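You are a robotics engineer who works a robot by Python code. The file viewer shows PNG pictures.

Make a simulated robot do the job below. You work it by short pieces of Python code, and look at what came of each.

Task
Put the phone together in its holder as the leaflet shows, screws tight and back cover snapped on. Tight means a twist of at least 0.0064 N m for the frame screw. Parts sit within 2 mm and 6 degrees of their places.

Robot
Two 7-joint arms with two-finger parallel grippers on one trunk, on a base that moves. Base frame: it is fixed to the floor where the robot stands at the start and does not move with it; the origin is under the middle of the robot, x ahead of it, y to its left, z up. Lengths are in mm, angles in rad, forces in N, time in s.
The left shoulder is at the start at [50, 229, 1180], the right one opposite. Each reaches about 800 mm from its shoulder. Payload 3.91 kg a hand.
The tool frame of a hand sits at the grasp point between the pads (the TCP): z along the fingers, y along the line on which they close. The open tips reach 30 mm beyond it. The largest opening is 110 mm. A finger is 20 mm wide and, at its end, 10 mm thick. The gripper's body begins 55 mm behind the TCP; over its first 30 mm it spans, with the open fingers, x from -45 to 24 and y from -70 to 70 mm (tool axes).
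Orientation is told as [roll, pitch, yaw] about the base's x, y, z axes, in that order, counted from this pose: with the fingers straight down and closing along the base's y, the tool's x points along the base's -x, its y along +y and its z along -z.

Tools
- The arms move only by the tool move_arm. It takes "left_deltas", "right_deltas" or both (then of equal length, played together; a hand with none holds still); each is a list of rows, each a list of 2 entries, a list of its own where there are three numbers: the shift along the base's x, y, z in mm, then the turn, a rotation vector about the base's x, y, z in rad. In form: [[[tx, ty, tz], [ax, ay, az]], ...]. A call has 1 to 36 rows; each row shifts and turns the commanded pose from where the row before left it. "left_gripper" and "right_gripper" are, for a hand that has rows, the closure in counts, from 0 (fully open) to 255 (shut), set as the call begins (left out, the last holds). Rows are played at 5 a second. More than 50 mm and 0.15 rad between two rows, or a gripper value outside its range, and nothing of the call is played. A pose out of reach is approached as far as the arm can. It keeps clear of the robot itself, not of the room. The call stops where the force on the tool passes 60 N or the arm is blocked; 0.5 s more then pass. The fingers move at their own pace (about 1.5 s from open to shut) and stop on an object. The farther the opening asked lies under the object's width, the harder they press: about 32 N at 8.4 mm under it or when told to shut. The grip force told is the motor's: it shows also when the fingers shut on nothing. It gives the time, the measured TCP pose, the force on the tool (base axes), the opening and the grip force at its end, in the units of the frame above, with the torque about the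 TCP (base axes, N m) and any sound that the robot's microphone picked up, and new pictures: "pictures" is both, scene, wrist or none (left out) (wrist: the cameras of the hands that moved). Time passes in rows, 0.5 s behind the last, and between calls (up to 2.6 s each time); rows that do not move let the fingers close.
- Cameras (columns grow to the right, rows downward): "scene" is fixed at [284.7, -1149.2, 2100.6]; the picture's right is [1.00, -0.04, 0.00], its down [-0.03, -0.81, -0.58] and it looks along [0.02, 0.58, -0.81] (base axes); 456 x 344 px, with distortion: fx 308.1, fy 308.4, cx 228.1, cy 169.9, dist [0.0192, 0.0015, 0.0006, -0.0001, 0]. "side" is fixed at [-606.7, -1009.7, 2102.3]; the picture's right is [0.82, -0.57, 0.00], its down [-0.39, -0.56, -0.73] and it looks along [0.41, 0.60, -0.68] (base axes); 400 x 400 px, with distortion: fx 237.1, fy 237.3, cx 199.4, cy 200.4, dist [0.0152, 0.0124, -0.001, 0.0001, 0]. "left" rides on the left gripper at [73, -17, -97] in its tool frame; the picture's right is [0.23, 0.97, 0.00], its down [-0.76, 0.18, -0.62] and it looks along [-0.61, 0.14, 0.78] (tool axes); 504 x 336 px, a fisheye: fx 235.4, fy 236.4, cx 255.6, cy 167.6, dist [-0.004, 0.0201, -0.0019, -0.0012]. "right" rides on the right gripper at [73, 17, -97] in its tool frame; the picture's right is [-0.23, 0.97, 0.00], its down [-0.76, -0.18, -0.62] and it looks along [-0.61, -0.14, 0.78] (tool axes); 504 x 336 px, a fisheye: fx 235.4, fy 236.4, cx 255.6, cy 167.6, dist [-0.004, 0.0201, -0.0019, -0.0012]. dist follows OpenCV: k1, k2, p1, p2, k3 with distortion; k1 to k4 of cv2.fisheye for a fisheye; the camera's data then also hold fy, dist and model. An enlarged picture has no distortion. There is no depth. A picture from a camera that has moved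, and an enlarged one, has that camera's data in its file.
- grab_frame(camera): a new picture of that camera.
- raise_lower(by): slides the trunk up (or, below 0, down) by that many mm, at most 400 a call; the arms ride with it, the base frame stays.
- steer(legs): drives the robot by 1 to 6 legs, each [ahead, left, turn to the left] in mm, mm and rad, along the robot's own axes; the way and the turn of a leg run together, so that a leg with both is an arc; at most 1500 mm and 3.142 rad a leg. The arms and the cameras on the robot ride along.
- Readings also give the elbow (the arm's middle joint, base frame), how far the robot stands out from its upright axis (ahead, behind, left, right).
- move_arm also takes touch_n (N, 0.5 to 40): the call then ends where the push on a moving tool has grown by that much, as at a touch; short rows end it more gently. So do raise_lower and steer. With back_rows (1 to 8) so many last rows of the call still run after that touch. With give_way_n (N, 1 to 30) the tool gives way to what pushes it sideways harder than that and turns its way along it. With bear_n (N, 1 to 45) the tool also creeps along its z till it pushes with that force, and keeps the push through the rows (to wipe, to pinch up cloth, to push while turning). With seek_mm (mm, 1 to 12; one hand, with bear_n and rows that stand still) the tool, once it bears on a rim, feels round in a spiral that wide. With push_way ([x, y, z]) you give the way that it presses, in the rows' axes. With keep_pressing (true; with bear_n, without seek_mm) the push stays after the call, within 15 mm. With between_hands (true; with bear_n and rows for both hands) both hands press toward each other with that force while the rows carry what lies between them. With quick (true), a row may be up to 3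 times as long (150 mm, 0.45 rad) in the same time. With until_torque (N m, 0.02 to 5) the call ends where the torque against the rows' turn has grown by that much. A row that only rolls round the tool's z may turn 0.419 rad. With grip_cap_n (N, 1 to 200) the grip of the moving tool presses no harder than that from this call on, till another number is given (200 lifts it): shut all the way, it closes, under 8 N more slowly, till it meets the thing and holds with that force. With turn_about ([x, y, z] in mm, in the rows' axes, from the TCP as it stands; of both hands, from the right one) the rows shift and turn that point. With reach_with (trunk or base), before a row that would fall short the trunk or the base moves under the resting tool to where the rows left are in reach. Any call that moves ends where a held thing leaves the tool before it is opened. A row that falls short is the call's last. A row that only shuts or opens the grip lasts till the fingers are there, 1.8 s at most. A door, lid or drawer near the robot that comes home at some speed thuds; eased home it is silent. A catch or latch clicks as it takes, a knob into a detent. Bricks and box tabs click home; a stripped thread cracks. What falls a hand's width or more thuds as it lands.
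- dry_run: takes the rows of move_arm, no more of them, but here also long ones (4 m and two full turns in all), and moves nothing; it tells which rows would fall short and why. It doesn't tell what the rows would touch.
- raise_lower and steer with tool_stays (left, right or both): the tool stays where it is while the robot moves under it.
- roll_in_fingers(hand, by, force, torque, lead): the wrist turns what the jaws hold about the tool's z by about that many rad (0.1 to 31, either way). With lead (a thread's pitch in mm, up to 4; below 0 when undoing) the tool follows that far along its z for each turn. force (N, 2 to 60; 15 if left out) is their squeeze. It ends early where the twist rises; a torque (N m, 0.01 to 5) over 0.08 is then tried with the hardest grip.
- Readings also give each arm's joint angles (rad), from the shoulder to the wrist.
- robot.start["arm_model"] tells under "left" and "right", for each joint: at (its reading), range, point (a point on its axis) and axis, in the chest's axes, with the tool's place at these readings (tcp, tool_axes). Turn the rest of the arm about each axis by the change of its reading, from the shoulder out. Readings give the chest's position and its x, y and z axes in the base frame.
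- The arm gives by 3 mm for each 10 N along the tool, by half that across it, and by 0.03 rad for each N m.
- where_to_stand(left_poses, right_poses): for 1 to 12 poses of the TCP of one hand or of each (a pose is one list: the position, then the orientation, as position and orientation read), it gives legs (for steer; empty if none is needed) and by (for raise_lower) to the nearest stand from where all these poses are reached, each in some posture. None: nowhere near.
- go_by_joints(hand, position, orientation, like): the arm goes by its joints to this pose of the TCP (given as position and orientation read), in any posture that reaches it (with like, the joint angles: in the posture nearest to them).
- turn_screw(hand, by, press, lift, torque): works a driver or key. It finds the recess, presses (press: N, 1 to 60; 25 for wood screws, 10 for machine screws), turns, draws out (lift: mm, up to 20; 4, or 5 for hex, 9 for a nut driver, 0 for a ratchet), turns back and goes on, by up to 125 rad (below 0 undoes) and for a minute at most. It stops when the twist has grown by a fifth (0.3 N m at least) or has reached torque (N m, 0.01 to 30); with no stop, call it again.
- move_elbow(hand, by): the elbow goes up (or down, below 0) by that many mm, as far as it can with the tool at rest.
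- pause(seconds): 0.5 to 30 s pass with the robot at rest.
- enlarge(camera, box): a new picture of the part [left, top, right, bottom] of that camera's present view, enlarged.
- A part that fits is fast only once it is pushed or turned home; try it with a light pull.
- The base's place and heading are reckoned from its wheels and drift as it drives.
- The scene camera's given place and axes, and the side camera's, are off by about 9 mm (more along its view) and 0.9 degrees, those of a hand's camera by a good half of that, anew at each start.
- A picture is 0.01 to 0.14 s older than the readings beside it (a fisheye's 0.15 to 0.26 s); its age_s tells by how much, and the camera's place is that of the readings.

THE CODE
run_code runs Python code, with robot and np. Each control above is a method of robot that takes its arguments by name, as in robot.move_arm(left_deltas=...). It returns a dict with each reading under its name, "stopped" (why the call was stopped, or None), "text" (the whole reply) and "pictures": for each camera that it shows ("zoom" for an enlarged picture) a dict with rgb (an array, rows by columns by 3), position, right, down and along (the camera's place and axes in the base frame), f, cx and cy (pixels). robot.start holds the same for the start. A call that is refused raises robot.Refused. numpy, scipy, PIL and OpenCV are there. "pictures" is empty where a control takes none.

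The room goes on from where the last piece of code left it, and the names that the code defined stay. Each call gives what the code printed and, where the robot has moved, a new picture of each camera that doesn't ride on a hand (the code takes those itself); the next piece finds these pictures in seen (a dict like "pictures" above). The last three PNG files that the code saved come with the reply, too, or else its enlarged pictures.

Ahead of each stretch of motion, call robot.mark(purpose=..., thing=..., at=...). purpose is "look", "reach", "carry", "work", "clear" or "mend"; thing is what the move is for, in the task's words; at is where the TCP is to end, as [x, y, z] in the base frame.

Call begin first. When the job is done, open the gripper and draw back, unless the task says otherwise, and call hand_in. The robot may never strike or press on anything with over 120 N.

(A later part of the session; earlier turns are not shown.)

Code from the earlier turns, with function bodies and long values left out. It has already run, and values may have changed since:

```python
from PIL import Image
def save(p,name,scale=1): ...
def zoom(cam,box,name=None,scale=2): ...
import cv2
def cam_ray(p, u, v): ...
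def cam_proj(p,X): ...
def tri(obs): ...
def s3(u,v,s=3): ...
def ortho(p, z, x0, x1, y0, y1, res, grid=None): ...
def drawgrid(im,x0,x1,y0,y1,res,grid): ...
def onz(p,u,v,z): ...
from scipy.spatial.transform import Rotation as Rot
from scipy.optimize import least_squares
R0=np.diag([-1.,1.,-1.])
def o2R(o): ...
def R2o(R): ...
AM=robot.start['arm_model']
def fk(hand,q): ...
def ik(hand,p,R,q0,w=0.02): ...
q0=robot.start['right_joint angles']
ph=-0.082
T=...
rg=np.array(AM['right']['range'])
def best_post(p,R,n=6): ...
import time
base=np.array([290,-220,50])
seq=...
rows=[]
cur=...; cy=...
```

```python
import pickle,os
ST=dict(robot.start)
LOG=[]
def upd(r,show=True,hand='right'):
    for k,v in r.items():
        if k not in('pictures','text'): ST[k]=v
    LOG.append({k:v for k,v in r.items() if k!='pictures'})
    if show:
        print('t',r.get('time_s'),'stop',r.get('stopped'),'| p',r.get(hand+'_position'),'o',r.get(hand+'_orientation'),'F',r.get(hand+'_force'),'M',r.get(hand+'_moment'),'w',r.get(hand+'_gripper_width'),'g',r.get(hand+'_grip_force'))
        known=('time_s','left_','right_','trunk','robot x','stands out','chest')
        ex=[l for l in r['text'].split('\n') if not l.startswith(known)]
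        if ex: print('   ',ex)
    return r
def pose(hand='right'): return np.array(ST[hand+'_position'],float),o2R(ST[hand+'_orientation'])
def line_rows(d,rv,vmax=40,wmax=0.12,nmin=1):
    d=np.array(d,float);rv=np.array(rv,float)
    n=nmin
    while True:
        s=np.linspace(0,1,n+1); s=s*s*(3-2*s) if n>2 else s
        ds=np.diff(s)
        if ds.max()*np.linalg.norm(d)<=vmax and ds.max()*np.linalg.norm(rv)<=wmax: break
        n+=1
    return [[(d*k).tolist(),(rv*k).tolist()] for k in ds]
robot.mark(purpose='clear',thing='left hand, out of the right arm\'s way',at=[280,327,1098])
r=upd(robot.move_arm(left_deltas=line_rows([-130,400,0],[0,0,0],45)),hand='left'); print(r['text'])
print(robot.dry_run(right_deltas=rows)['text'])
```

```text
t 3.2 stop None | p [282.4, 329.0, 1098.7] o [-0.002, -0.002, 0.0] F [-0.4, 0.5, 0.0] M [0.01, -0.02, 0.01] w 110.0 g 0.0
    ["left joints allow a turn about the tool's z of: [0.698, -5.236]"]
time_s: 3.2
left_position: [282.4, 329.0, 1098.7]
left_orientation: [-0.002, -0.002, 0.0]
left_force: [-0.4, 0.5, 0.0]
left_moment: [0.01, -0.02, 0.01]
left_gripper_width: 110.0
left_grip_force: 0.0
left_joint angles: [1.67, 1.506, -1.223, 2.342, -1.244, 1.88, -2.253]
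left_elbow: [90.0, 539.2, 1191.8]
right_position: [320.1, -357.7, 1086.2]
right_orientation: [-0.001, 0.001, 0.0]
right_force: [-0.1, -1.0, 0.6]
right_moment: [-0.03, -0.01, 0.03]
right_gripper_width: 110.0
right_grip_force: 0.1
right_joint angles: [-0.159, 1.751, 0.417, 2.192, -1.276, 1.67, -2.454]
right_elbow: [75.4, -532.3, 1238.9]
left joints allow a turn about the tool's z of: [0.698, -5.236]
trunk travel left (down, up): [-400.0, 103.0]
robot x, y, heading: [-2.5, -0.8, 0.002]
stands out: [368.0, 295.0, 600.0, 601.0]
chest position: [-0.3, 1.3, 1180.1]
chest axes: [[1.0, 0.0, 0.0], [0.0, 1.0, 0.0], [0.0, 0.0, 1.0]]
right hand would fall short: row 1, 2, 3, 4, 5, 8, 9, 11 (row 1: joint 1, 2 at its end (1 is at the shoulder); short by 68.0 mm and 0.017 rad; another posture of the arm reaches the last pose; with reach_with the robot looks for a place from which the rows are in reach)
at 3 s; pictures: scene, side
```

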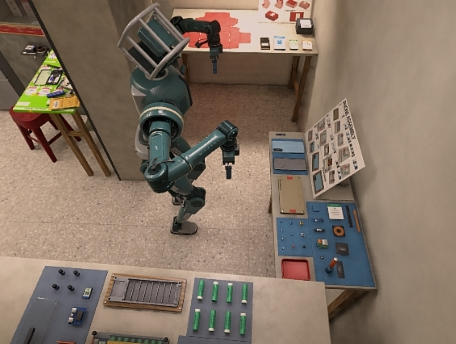

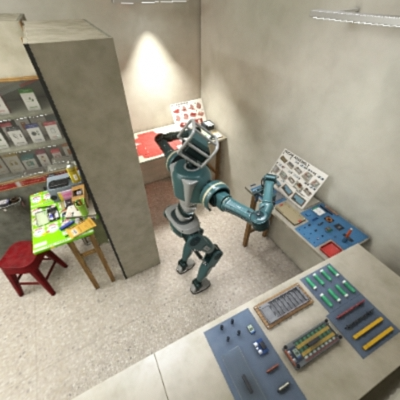

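```python
robot.mark(purpose='reach',thing='phone parts on the bench',at=[612,-577,1086])
r=upd(robot.steer(legs=[[292,-220,0]])); print(r['text'])
VIEWS=[]
def shot(cam='right',box=None,name=None,scale=2,tag=''):
    if box is None: r=robot.grab_frame(camera=cam);p=r['pictures'][cam]
    else: r=robot.enlarge(camera=cam,box=[int(round(b)) for b in box]);p=r['pictures']['zoom']
    p=dict(p);p['cam']=cam;p['tag']=tag;p['tcp']=pose('right');p['w']=ST['right_gripper_width'];p['t']=ST['time_s'];p['box']=box
    p['id']=len(VIEWS);VIEWS.append(p)
    if name: save(p,name,scale)
    return p
p=shot(name='a.png')
print({k:v for k,v in p.items() if k!='rgb'})
```

```text
t 5.6 stop None | p [619.0, -576.7, 1084.1] o [0.003, 0.001, 0.01] F [-0.6, -1.5, 0.7] M [0.02, 0.02, -0.04] w 110.0 g 0.1
time_s: 5.6
left_position: [574.5, 110.9, 1101.0]
left_orientation: [0.002, 0.001, 0.009]
left_force: [-0.2, -0.2, 0.9]
left_moment: [0.0, 0.03, 0.02]
left_gripper_width: 110.0
left_grip_force: 0.1
left_joint angles: [1.67, 1.504, -1.223, 2.342, -1.243, 1.881, -2.25]
left_elbow: [378.9, 320.2, 1192.0]
right_position: [619.0, -576.7, 1084.1]
right_orientation: [0.003, 0.001, 0.01]
right_force: [-0.6, -1.5, 0.7]
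right_moment: [0.02, 0.02, -0.04]
right_gripper_width: 110.0
right_grip_force: 0.1
right_joint angles: [-0.159, 1.751, 0.417, 2.192, -1.276, 1.67, -2.454]
right_elbow: [379.7, -749.3, 1239.1]
trunk travel left (down, up): [-400.0, 103.0]
robot x, y, heading: [295.0, -219.3, 0.011]
stands out: [369.0, 295.0, 599.0, 602.0]
chest position: [296.2, -220.9, 1180.0]
chest axes: [[1.0, 0.0082, -0.0008], [-0.0082, 1.0, 0.0014], [0.0008, -0.0014, 1.0]]
{'position': array([ 545.9, -561. , 1181.9]), 'right': array([0.22, 0.98, 0.  ]), 'down': array([ 0.76, -0.17,  0.62]), 'along': array([ 0.61, -0.13, -0.78]), 'f': 235.4, 'cx': 255.6, 'cy': 167.6, 'fy': 236.4, 'dist': array([-0.  ,  0.02, -0.  , -0.  ]), 'model': 'fisheye', 'age_s': 0.226, 'cam': 'right', 'tag': '', 'tcp': (array([ 619. , -576.7, 1084.1]), array([[-1.  , -0.01, -0.  ],
       [-0.01,  1.  ,  0.  ],
       [ 0.  ,  0.  , -1.  ]])), 'w': 110.0, 't': 5.6, 'box': None, 'id': 0}
at 6 s; pictures: scene, side, a.png
```

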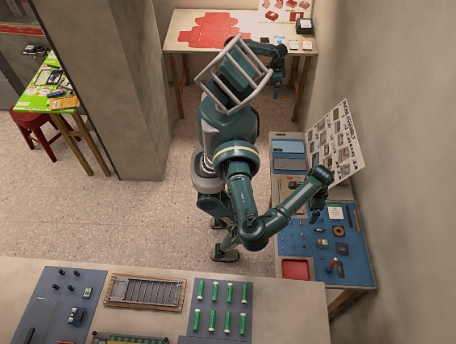

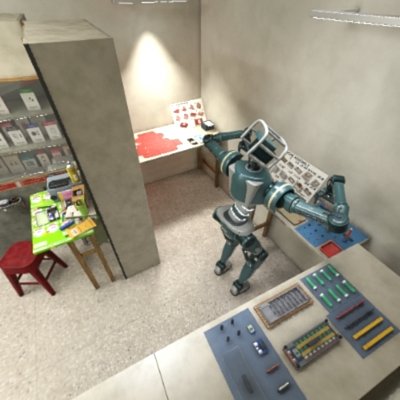

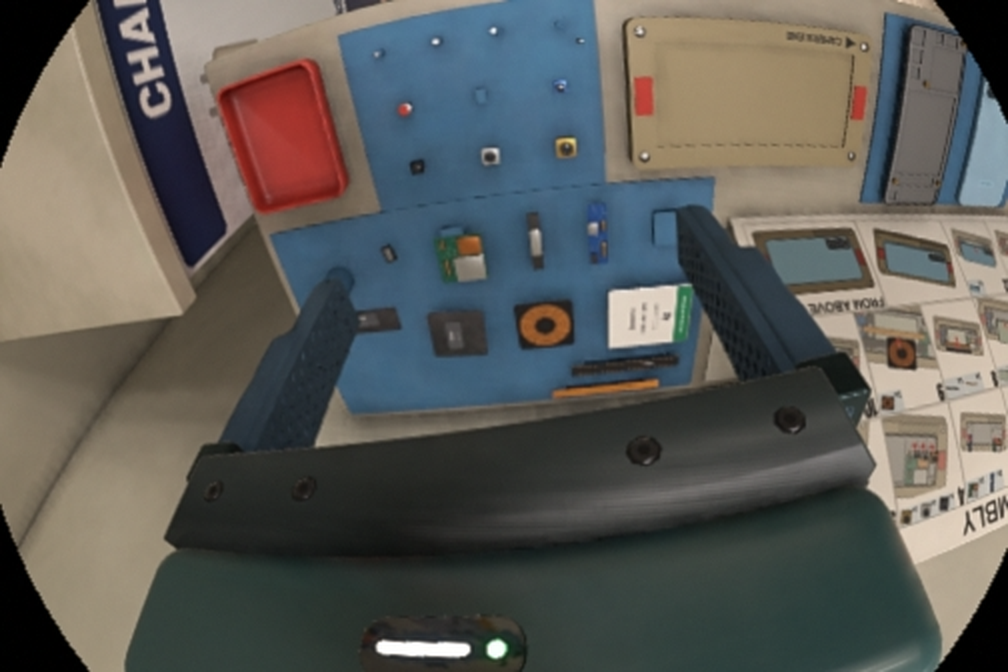

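```python
np.set_printoptions(precision=3,suppress=True,linewidth=160)
p=shot(box=[230,0,314,56],name='a.png',scale=2.5);print({k:v for k,v in p.items() if k!='rgb'},p['rgb'].shape)
p=shot(box=[165,5,249,61],name='b.png',scale=2.5);print({k:v for k,v in p.items() if k!='rgb'},p['rgb'].shape)
p=shot(box=[180,100,264,156],name='c.png',scale=2.5)
```

```text
{'position': array([ 545.9, -561. , 1181.9]), 'right': array([0.218, 0.976, 0.003]), 'down': array([ 0.764, -0.173,  0.622]), 'along': array([ 0.608, -0.134, -0.783]), 'f': 1149.0, 'cx': 151.0, 'cy': 1049.5, 'age_s': 0.226, 'cam': 'right', 'tag': '', 'tcp': (array([ 619. , -576.7, 1084.1]), array([[-1.   , -0.01 , -0.001],
       [-0.01 ,  1.   ,  0.003],
       [ 0.001,  0.003, -1.   ]])), 'w': 110.0, 't': 5.6, 'box': [230, 0, 314, 56], 'id': 1} (504, 504, 3)
{'position': array([ 545.9, -561. , 1181.9]), 'right': array([0.218, 0.976, 0.003]), 'down': array([ 0.764, -0.173,  0.622]), 'along': array([ 0.608, -0.134, -0.783]), 'f': 1101.4, 'cx': 537.2, 'cy': 998.6, 'age_s': 0.226, 'cam': 'right', 'tag': '', 'tcp': (array([ 619. , -576.7, 1084.1]), array([[-1.   , -0.01 , -0.001],
       [-0.01 ,  1.   ,  0.003],
       [ 0.001,  0.003, -1.   ]])), 'w': 110.0, 't': 5.6, 'box': [165, 5, 249, 61], 'id': 2} (504, 504, 3)
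at 6 s; pictures: a.png, b.png, c.png
```

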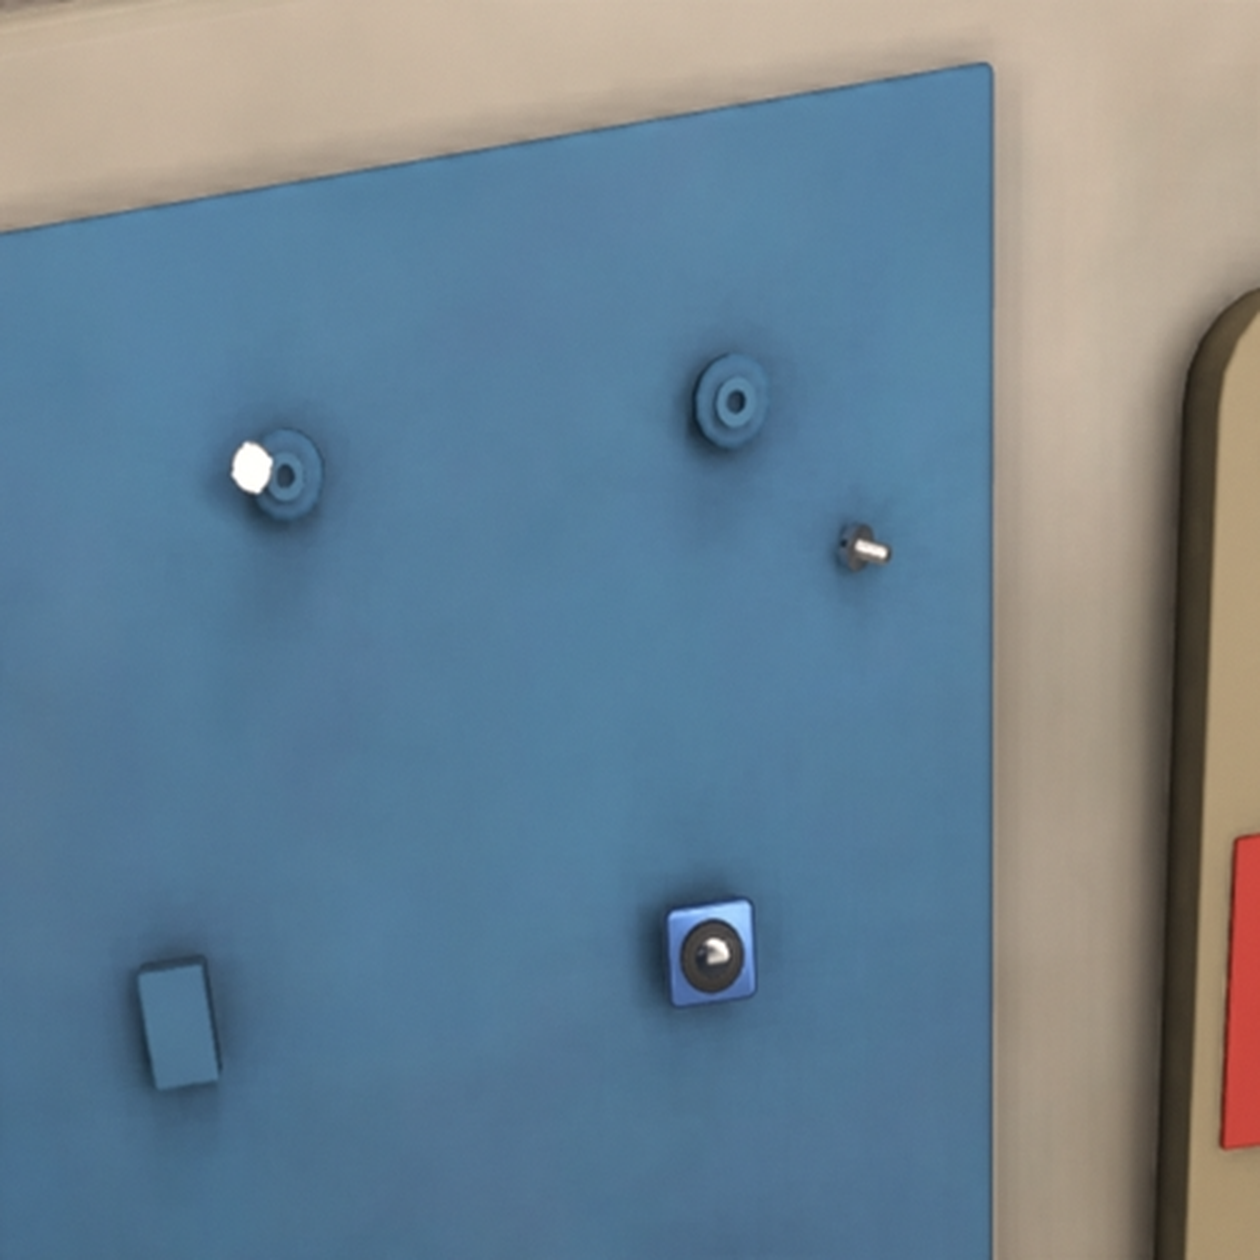

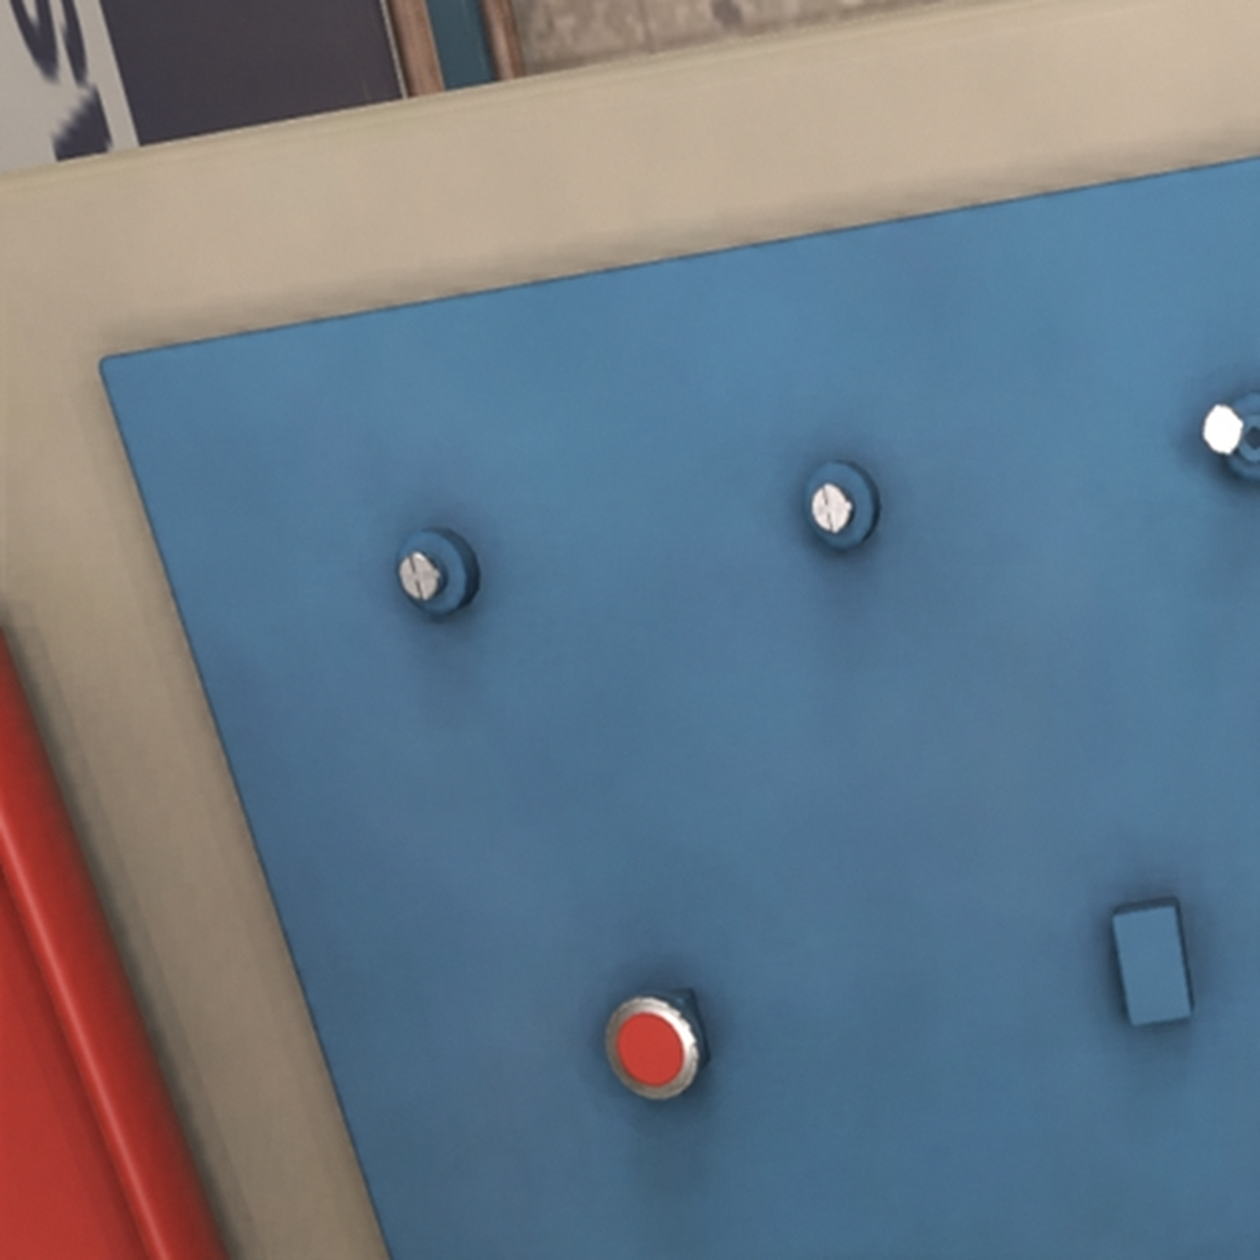

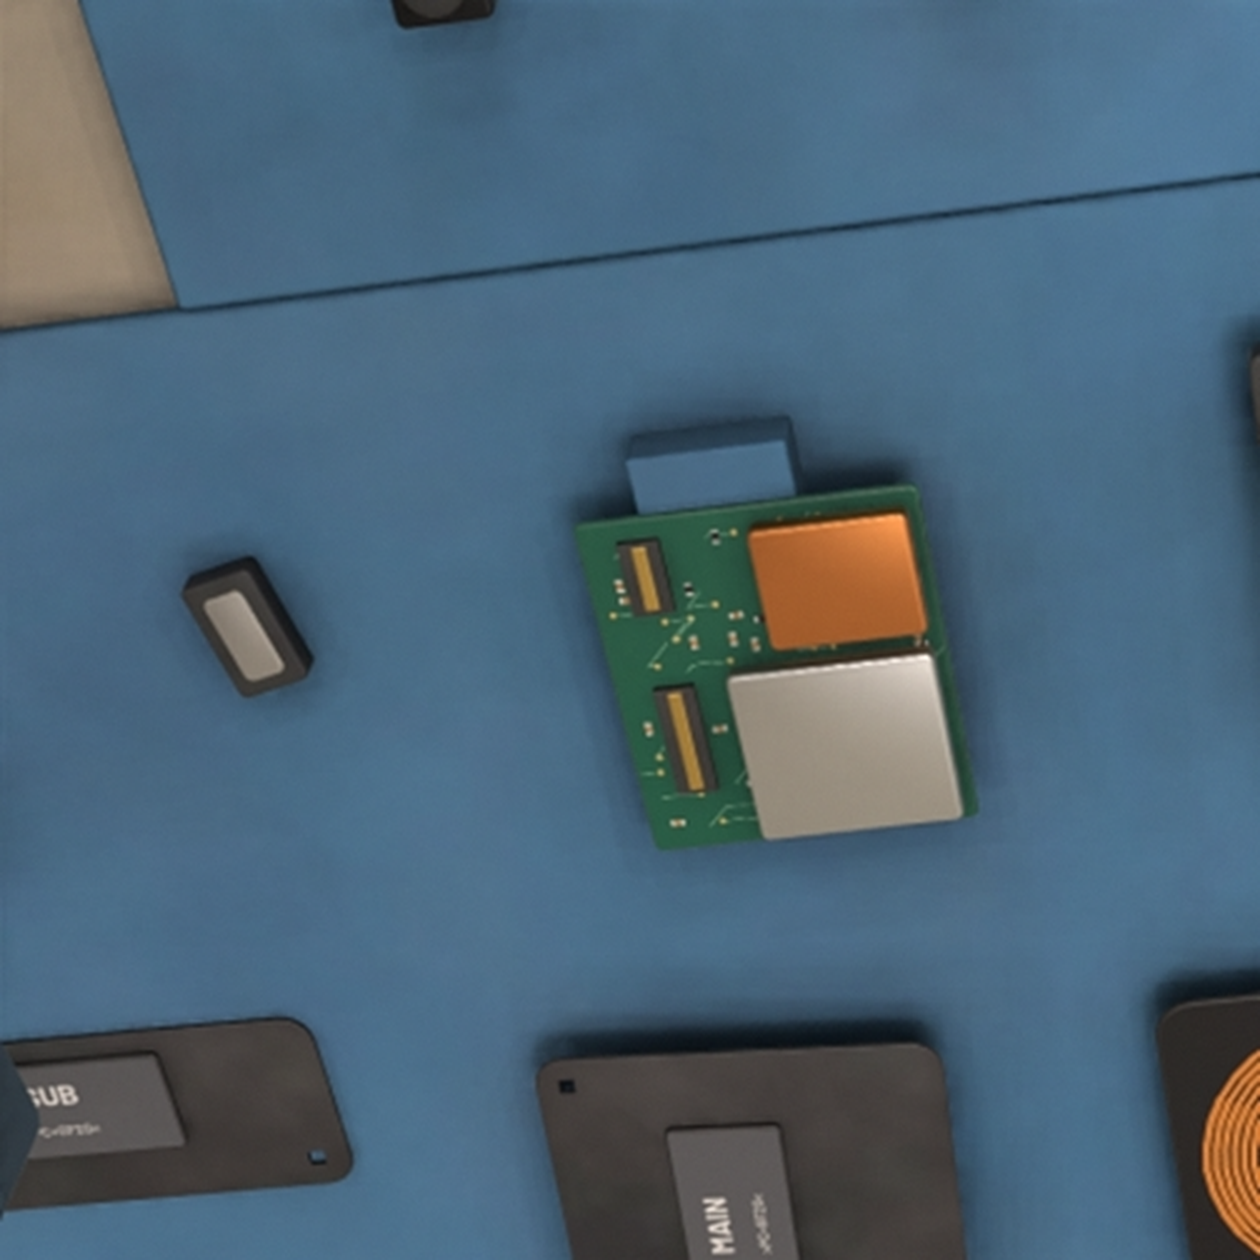

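```python
STN=[]
def station(boxes=None,pts=None,tag='',cam='right'):
    s={'id':len(STN),'tag':tag,'cam':cam,'tcp':pose(cam),'w':ST[cam+'_gripper_width'],'q':ST[cam+'_joint angles']}
    s['full']=shot(cam)
    f=s['full'];s['C']=np.array(f['position']);Rc=np.array([f['right'],f['down'],f['along']]).T
    U,_,Vt=np.linalg.svd(Rc);s['R']=U@Vt
    s['tiles']=[];STN.append(s)
    if boxes is not None:
        for b in boxes: s['tiles'].append(shot(cam,b))
    if pts is not None: cover_pts(s,pts)
    return s
def cover_pts(s,pts,size=84):
    pts=np.array(pts,float).reshape(-1,3)
    uv=cam_proj(s['full'],pts)
    ok=(uv[:,0]>2)&(uv[:,0]<502)&(uv[:,1]>2)&(uv[:,1]<334)
    pts=pts[ok];uv=uv[ok]
    def covered(t):
        w=cam_proj(t,pts);return (w>12).all(1)&(w<492).all(1)
    done=np.zeros(len(pts),bool)
    for t in s['tiles']: done|=covered(t)
    n=0
    while not done.all() and n<40:
        i=np.where(~done)[0];rest=uv[i]
        j=np.argmin(rest[:,1]+0.3*rest[:,0]);near=rest[(np.abs(rest-rest[j])<size*0.85).all(1)]
        lo=near.min(0);hi=np.minimum(near.max(0),np.maximum(lo+size*0.85,rest[j]));lo=np.maximum(lo,hi-size*0.85)
        c=(lo+hi)/2
        x0=int(np.clip(c[0]-size/2,0,504-size));y0=int(np.clip(c[1]-size/2,0,336-size))
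        t=shot(s['cam'],[x0,y0,x0+size,y0+size]);s['tiles'].append(t);done|=covered(t);done[i[j]]=True;n+=1
def region(x0,x1,y0,y1,z,step=8):
    X,Y=np.meshgrid(np.linspace(x0,x1,int((x1-x0)/step)+2),np.linspace(y0,y1,int((y1-y0)/step)+2))
    return np.stack([X.ravel(),Y.ravel(),np.full(X.size,z)],1)
def sample_dirs(s,D):
    # D: directions in camera axes (...,3)
    out=np.zeros(D.shape[:-1]+(3,),np.uint8);best=np.full(D.shape[:-1],-1e9)
    z=np.maximum(D[...,2],1e-6);x=D[...,0]/z;y=D[...,1]/z
    f=dict(s['full']);f.update(position=np.zeros(3),right=[1,0,0],down=[0,1,0],along=[0,0,1])
    uv=cam_proj(f,D).astype(np.float32)
    out=cv2.remap(np.ascontiguousarray(f['rgb']),uv[...,0],uv[...,1],cv2.INTER_CUBIC)
    for t in s['tiles']:
        u=(t['cx']+t['f']*x).astype(np.float32);v=(t['cy']+t['f']*y).astype(np.float32)
        H,W=t['rgb'].shape[:2]
        m=np.minimum(np.minimum(u,W-1-u),np.minimum(v,H-1-v))
        sel=(m>1)&(m>best)
        if sel.any():
            im=cv2.remap(np.ascontiguousarray(t['rgb']),u,v,cv2.INTER_CUBIC);out[sel]=im[sel];best[sel]=m[sel]
    return out,best>0
CAL={'dt':np.zeros(3),'dr':np.zeros(3)}
def campose(s):
    if 'Cb' in s: return s['Cb'],s['Rb']
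    if s['cam']!='right': return s['C'],s['R']
    return s['C']+s['R']@CAL['dt'],s['R']@Rot.from_rotvec(CAL['dr']).as_matrix()
def sample(s,X):
    C,R=campose(s);return sample_dirs(s,(X-C)@R)
def orth(s,z,x0,x1,y0,y1,res,grid=None,name=None):
    xs=x1-res*np.arange(int((x1-x0)/res)); ys=y1-res*np.arange(int((y1-y0)/res))
    X,Y=np.meshgrid(xs,ys,indexing='ij')
    im,m=sample(s,np.stack([X,Y,np.full_like(X,z,dtype=float)],-1))
    if grid: im=drawgrid(im,x0,x1,y0,y1,res,grid)
    if name: Image.fromarray(im).save(name)
    return im,m
t0=time.time()
s0=station(pts=np.r_[region(520,900,-840,-440,848,15),region(540,720,-440,-60,855,15)],tag='overview')
print(len(s0['tiles']),time.time()-t0)
orth(s0,848,510,930,-850,-430,0.33,50,'a.png');orth(s0,855,520,760,-520,-40,0.35,50,'b.png');
```

```text
19 14.93636417388916
at 6 s; pictures: a.png, b.png
```

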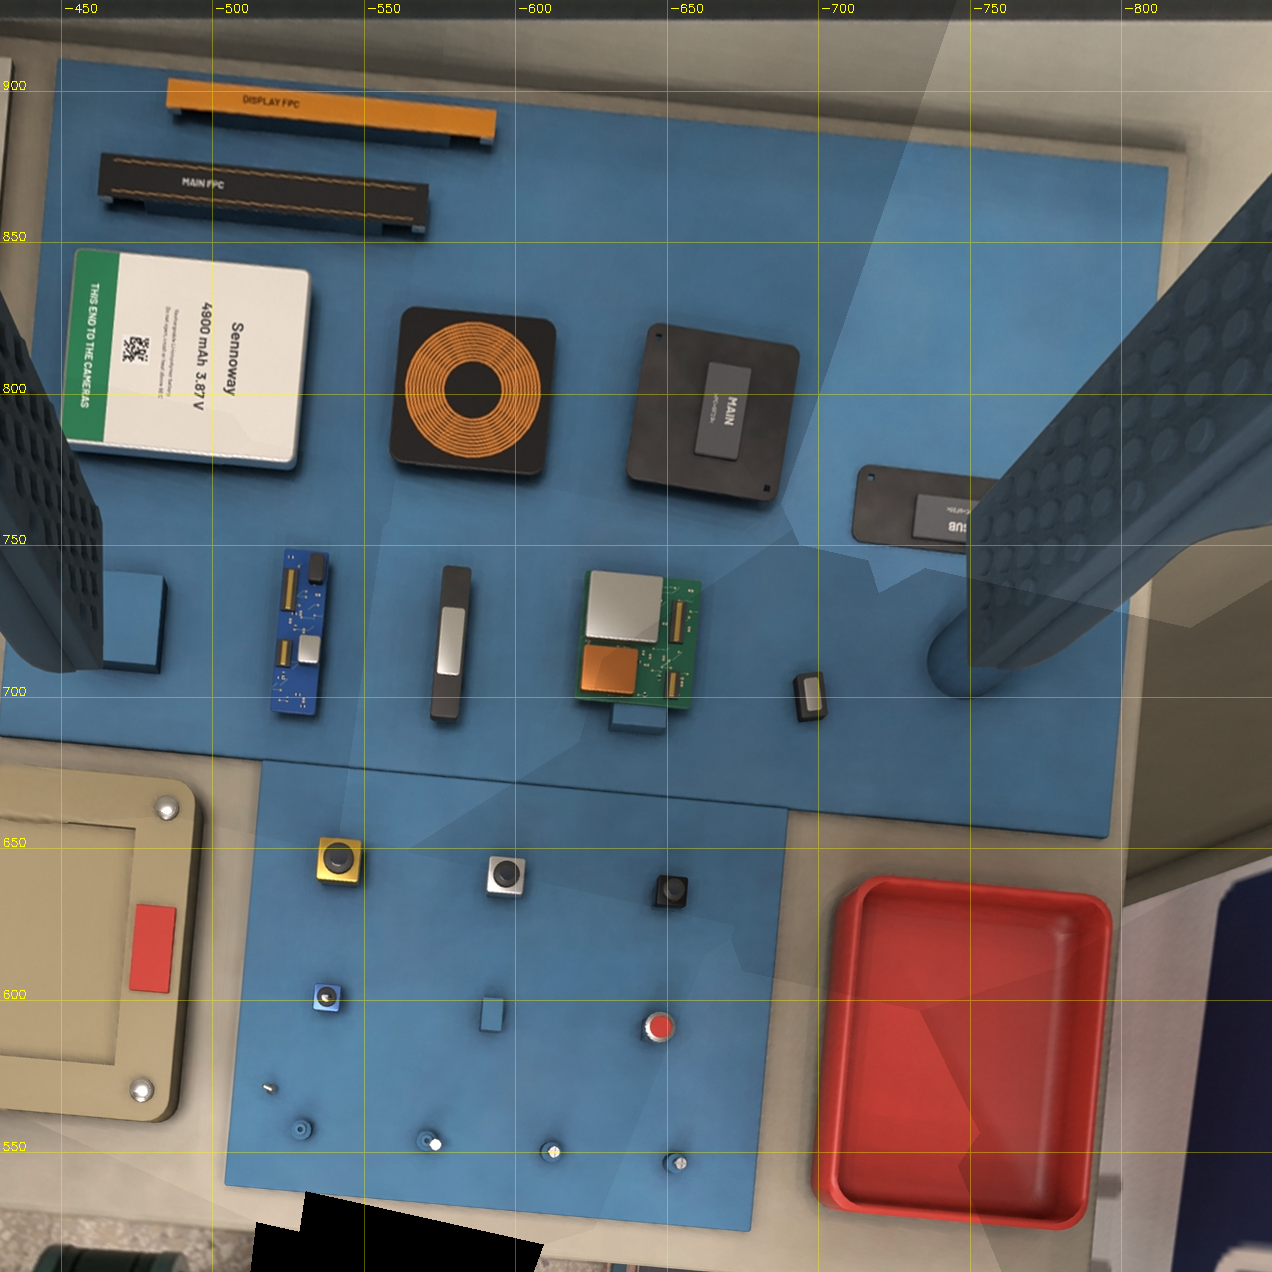

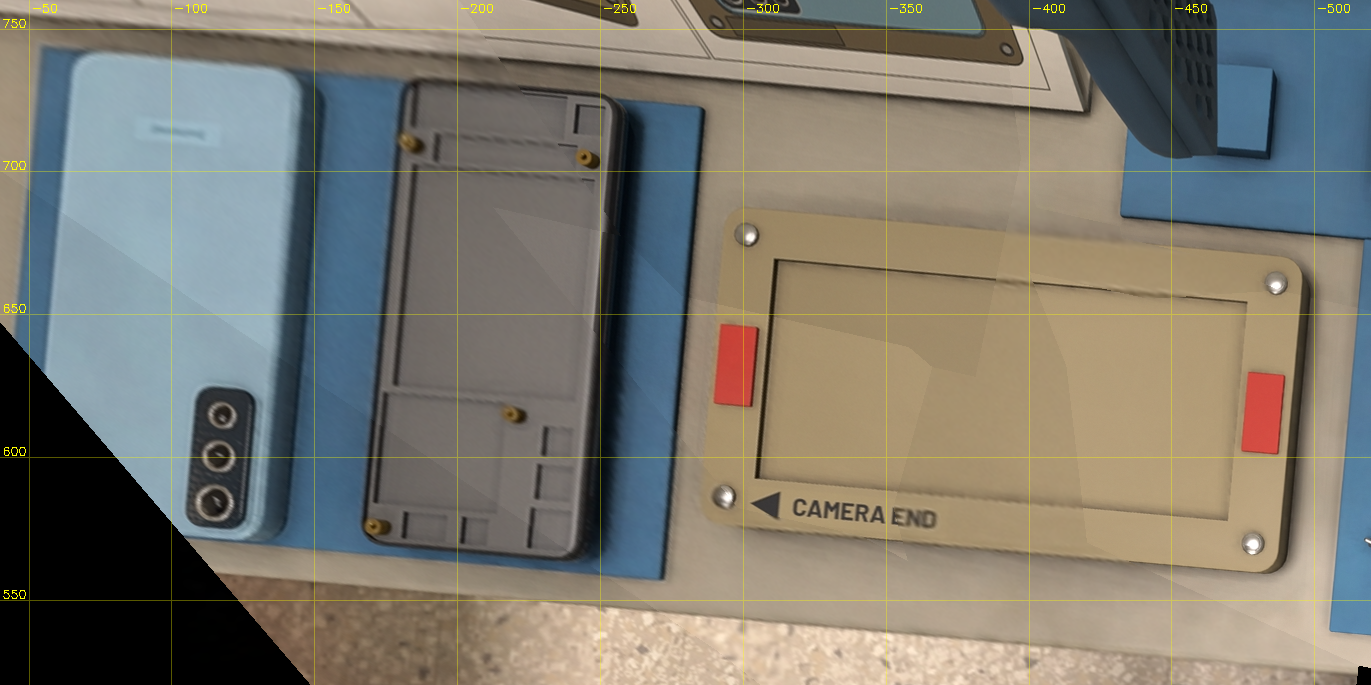

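```python
LO=np.array([726.,-419,850]);LV=np.array([0.082,0.9966,0]);LU=np.array([0.5*0.9966,-0.5*0.082,0.866])
def leafX(a,b): # a: from the left edge to the right, b: up from the bottom
    return LO+np.multiply.outer(410-np.asarray(a,float),LV)+np.multiply.outer(np.asarray(b,float),LU)
def leaf_img(s,a0,a1,b0,b1,res,name=None):
    A,B=np.meshgrid(np.arange(a0,a1,res),np.arange(b1,b0,-res))
    im,m=sample(s,leafX(A,B))
    if name: Image.fromarray(im).save(name)
    return im
A,B=np.meshgrid(np.arange(0,411,12),np.arange(0,301,12))
cover_pts(s0,leafX(A,B).reshape(-1,3))
leaf_img(s0,-10,420,-10,310,0.3,'a.png');
```

```text
at 6 s; pictures: a.png
```

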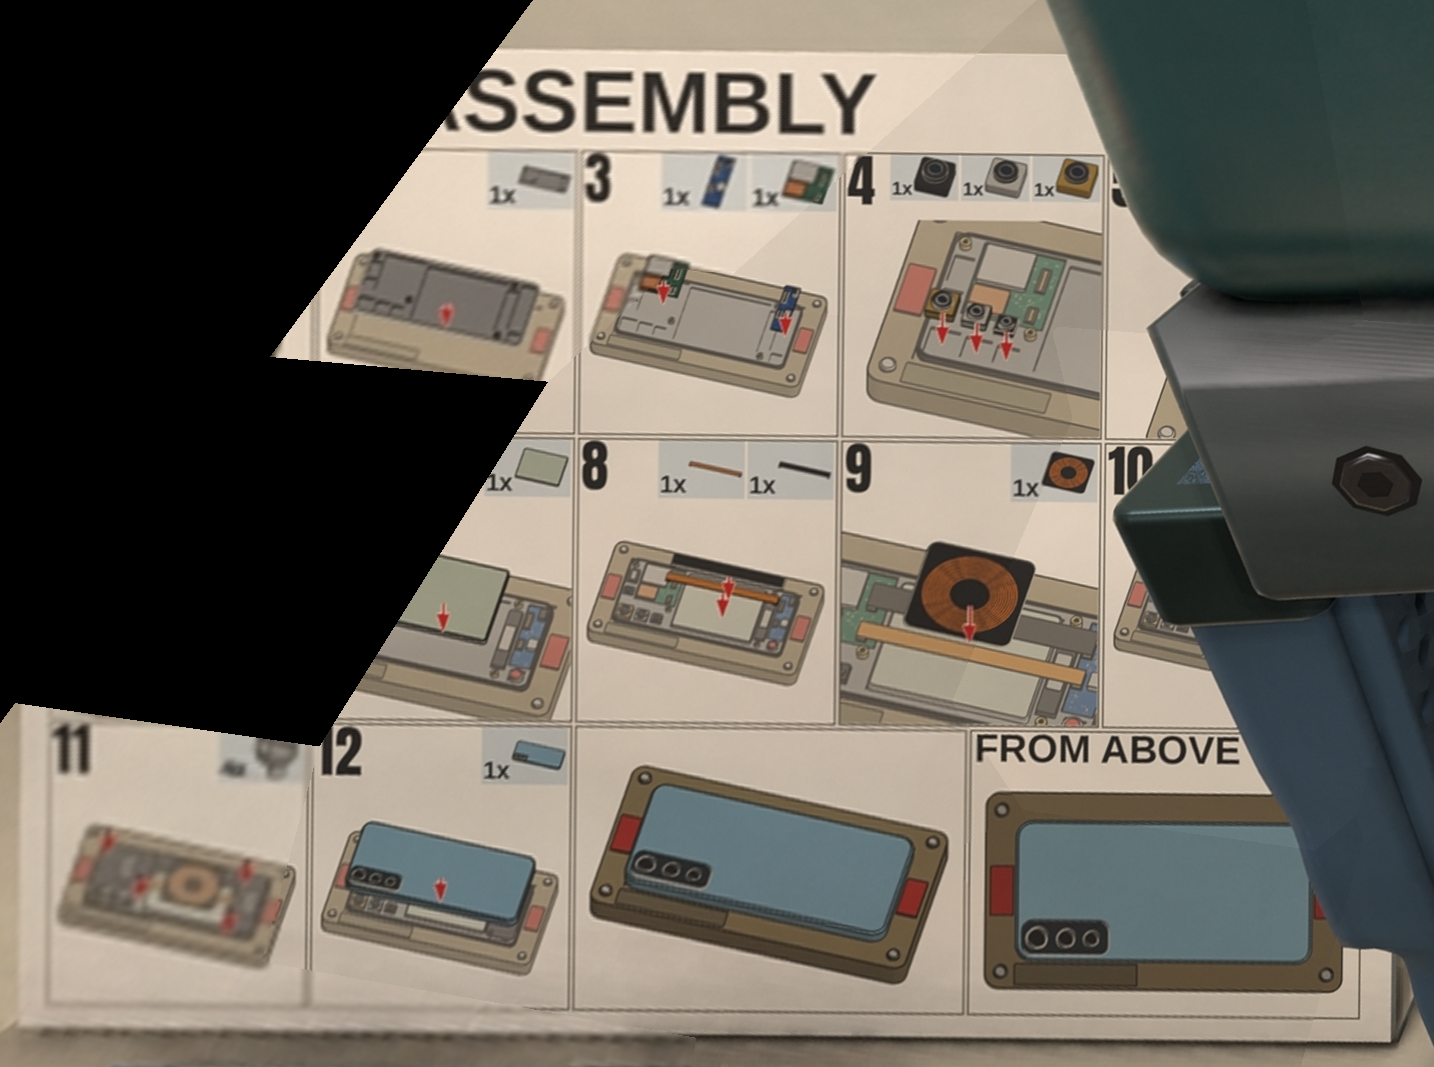

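```python
def chestT():
    return np.array(ST['chest position']),np.array(ST['chest axes']).T
def post_for(p,o):
    c,A=chestT();return best_post(A.T@(np.array(p)-c),A.T@o2R(o))
tp=[645,-290,1045];to=[0,-0.65,-0.08]
q,e,m,pts=post_for(tp,to);print(q,e,m,pts+chestT()[0])
```

```text
[ 2.113  0.366 -1.929  2.434 -1.912  1.442 -0.958] 0.030109900817885428 0.07900276631198055 [[ 346.2   -385.5   1180.   ]
 [ 346.2   -449.9   1180.   ]
 [ 420.573 -483.224 1224.827]
 [ 603.4   -543.483 1326.886]
 [ 591.774 -454.032 1288.141]
 [ 529.91  -282.647 1196.533]
 [ 563.083 -285.628 1152.764]]
at 6 s; pictures: none, as the robot has not moved
```

```python
tp=[690,-310,1045];to=[0,-0.6,-0.08]
q,e,m,pts=post_for(tp,to);print(q,e,m)
robot.mark(purpose='look',thing='leaflet, on the way to the frame',at=tp)
r=upd(robot.go_by_joints(hand='right',position=tp,orientation=to,like=q.tolist()));print(r['text'])
s1=station(pts=leafX(A,B).reshape(-1,3),tag='leaflet')
print(len(s1['tiles']))
leaf_img(s1,-10,420,-10,310,0.3,'a.png');save(s1['full'],'b.png',2)
```

```text
[ 2.003  0.531 -1.889  2.327 -1.943  1.434 -1.217] 0.016152931488921763 0.18671550758329802
t 11.0 stop None | p [689.9, -310.2, 1045.1] o [0.005, -0.599, -0.082] F [0.5, 0.2, 0.1] M [0.01, 0.0, 0.01] w 110.0 g 0.1
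time_s: 11.0
left_position: [573.0, 111.2, 1099.0]
left_orientation: [0.0, -0.001, 0.009]
left_force: [-0.4, 0.2, 0.1]
left_moment: [-0.02, -0.01, 0.0]
left_gripper_width: 110.0
left_grip_force: 0.1
left_joint angles: [1.641, 1.504, -1.19, 2.342, -1.243, 1.885, -2.25]
left_elbow: [376.2, 319.6, 1191.5]
right_position: [689.9, -310.2, 1045.1]
right_orientation: [0.005, -0.599, -0.082]
right_force: [0.5, 0.2, 0.1]
right_moment: [0.01, 0.0, 0.01]
right_gripper_width: 110.0
right_grip_force: 0.1
right_joint angles: [1.976, 0.552, -1.868, 2.327, -1.958, 1.449, -1.234]
right_elbow: [603.6, -590.7, 1282.2]
trunk travel left (down, up): [-400.0, 103.0]
robot x, y, heading: [291.2, -222.2, 0.008]
stands out: [425.0, 295.0, 600.0, 440.0]
chest position: [295.3, -218.4, 1179.5]
chest axes: [[1.0, 0.0083, 0.0], [-0.0083, 1.0, 0.0001], [0.0, -0.0001, 1.0]]
16
at 11 s; pictures: scene, side, a.png, b.png
```

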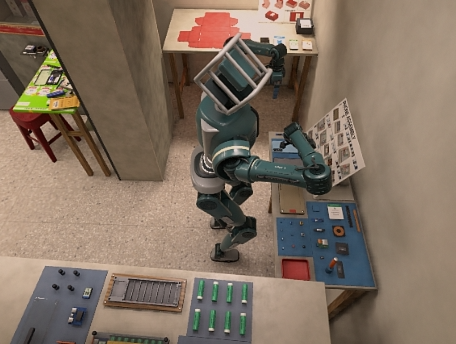

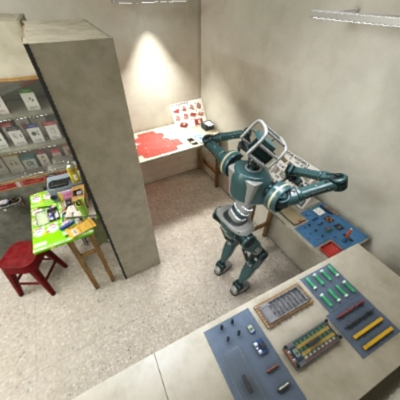

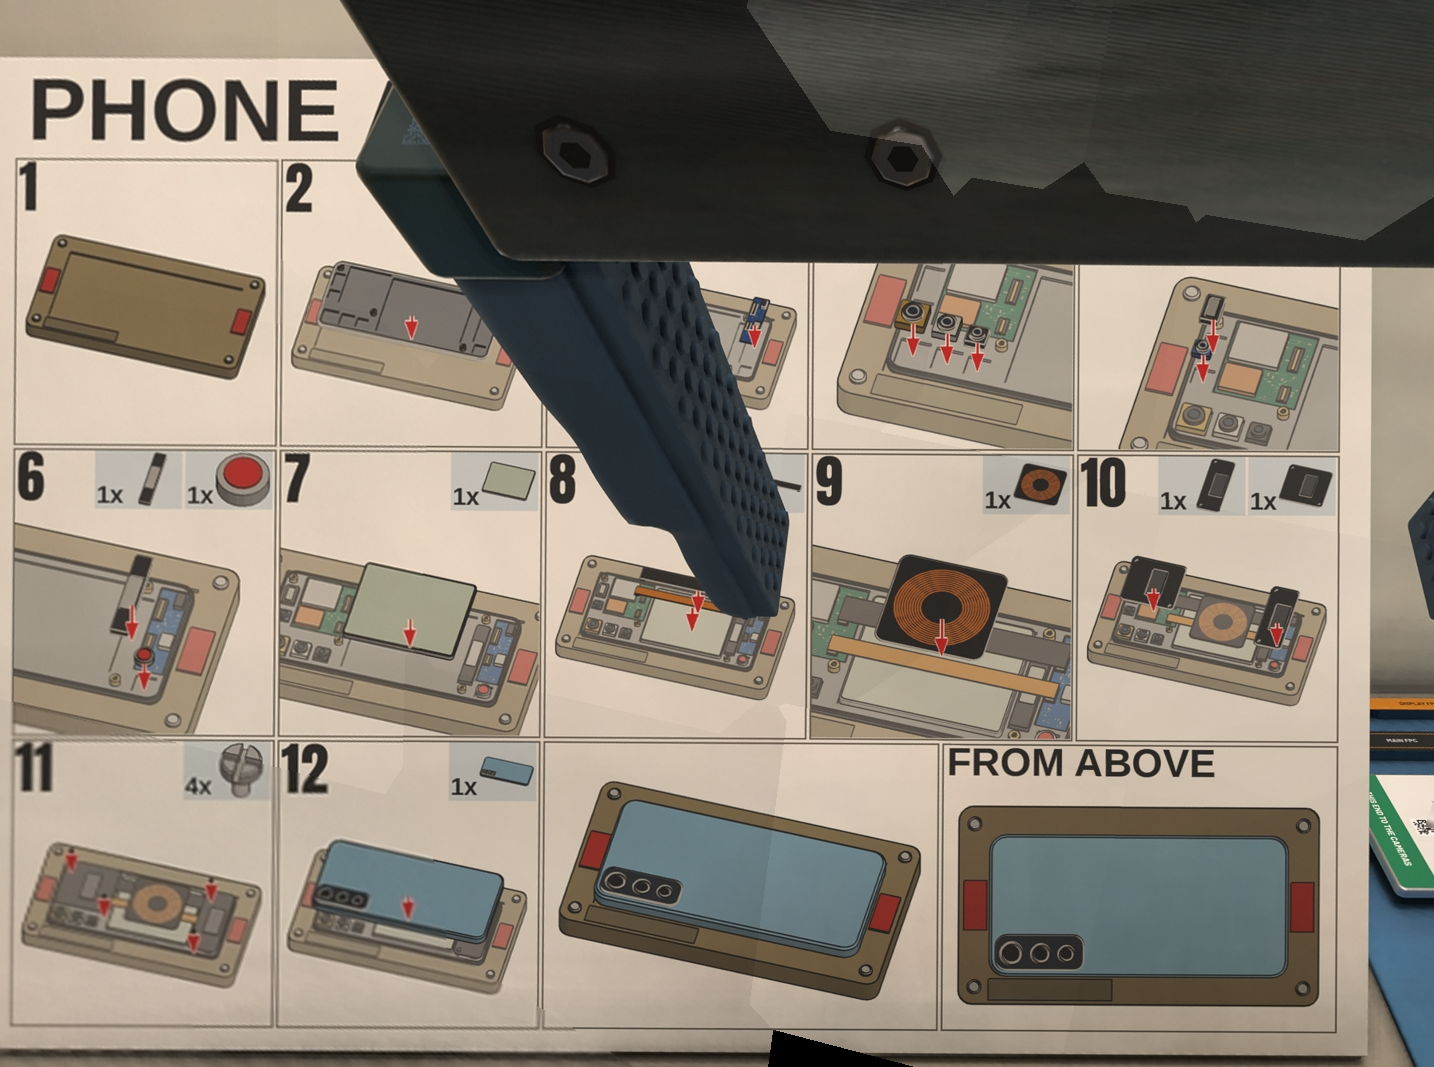

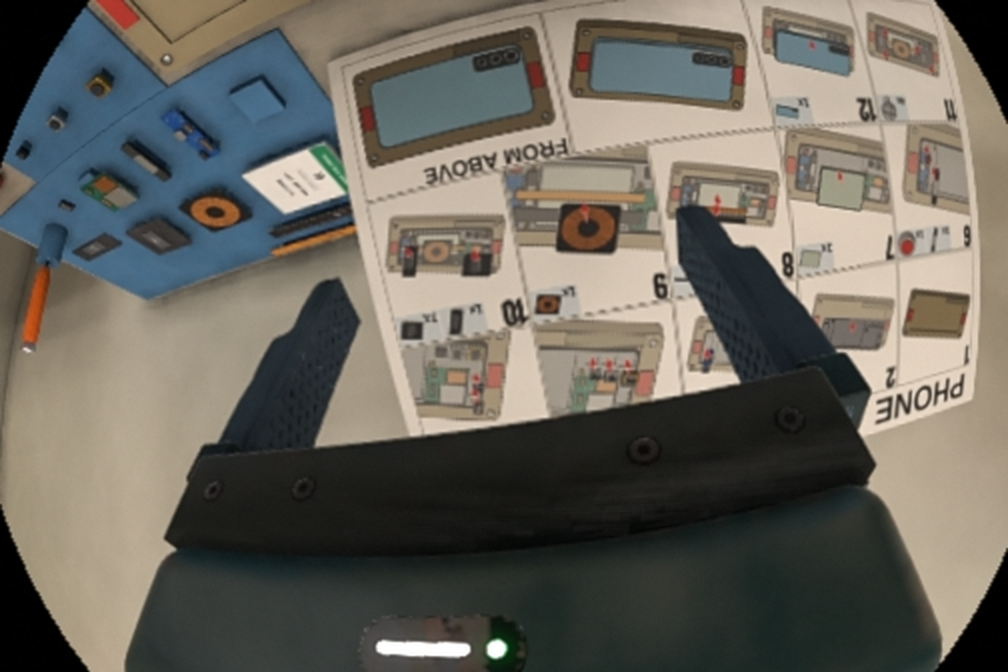

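```python
cover_pts(s1,np.r_[region(620,900,-830,-440,850,15),region(640,700,-500,-300,860,15),[[715,-745,z] for z in range(850,980,10)]])
print(len(s1['tiles']))
leaf_img(s1,230,395,85,150,0.11,'a.png');leaf_img(s1,-10,160,0,170,0.13,'b.png')
p=shot(box=[0,100,84,184],name='c.png',scale=2.5)
```

```text
20
at 11 s; pictures: a.png, b.png, c.png
```

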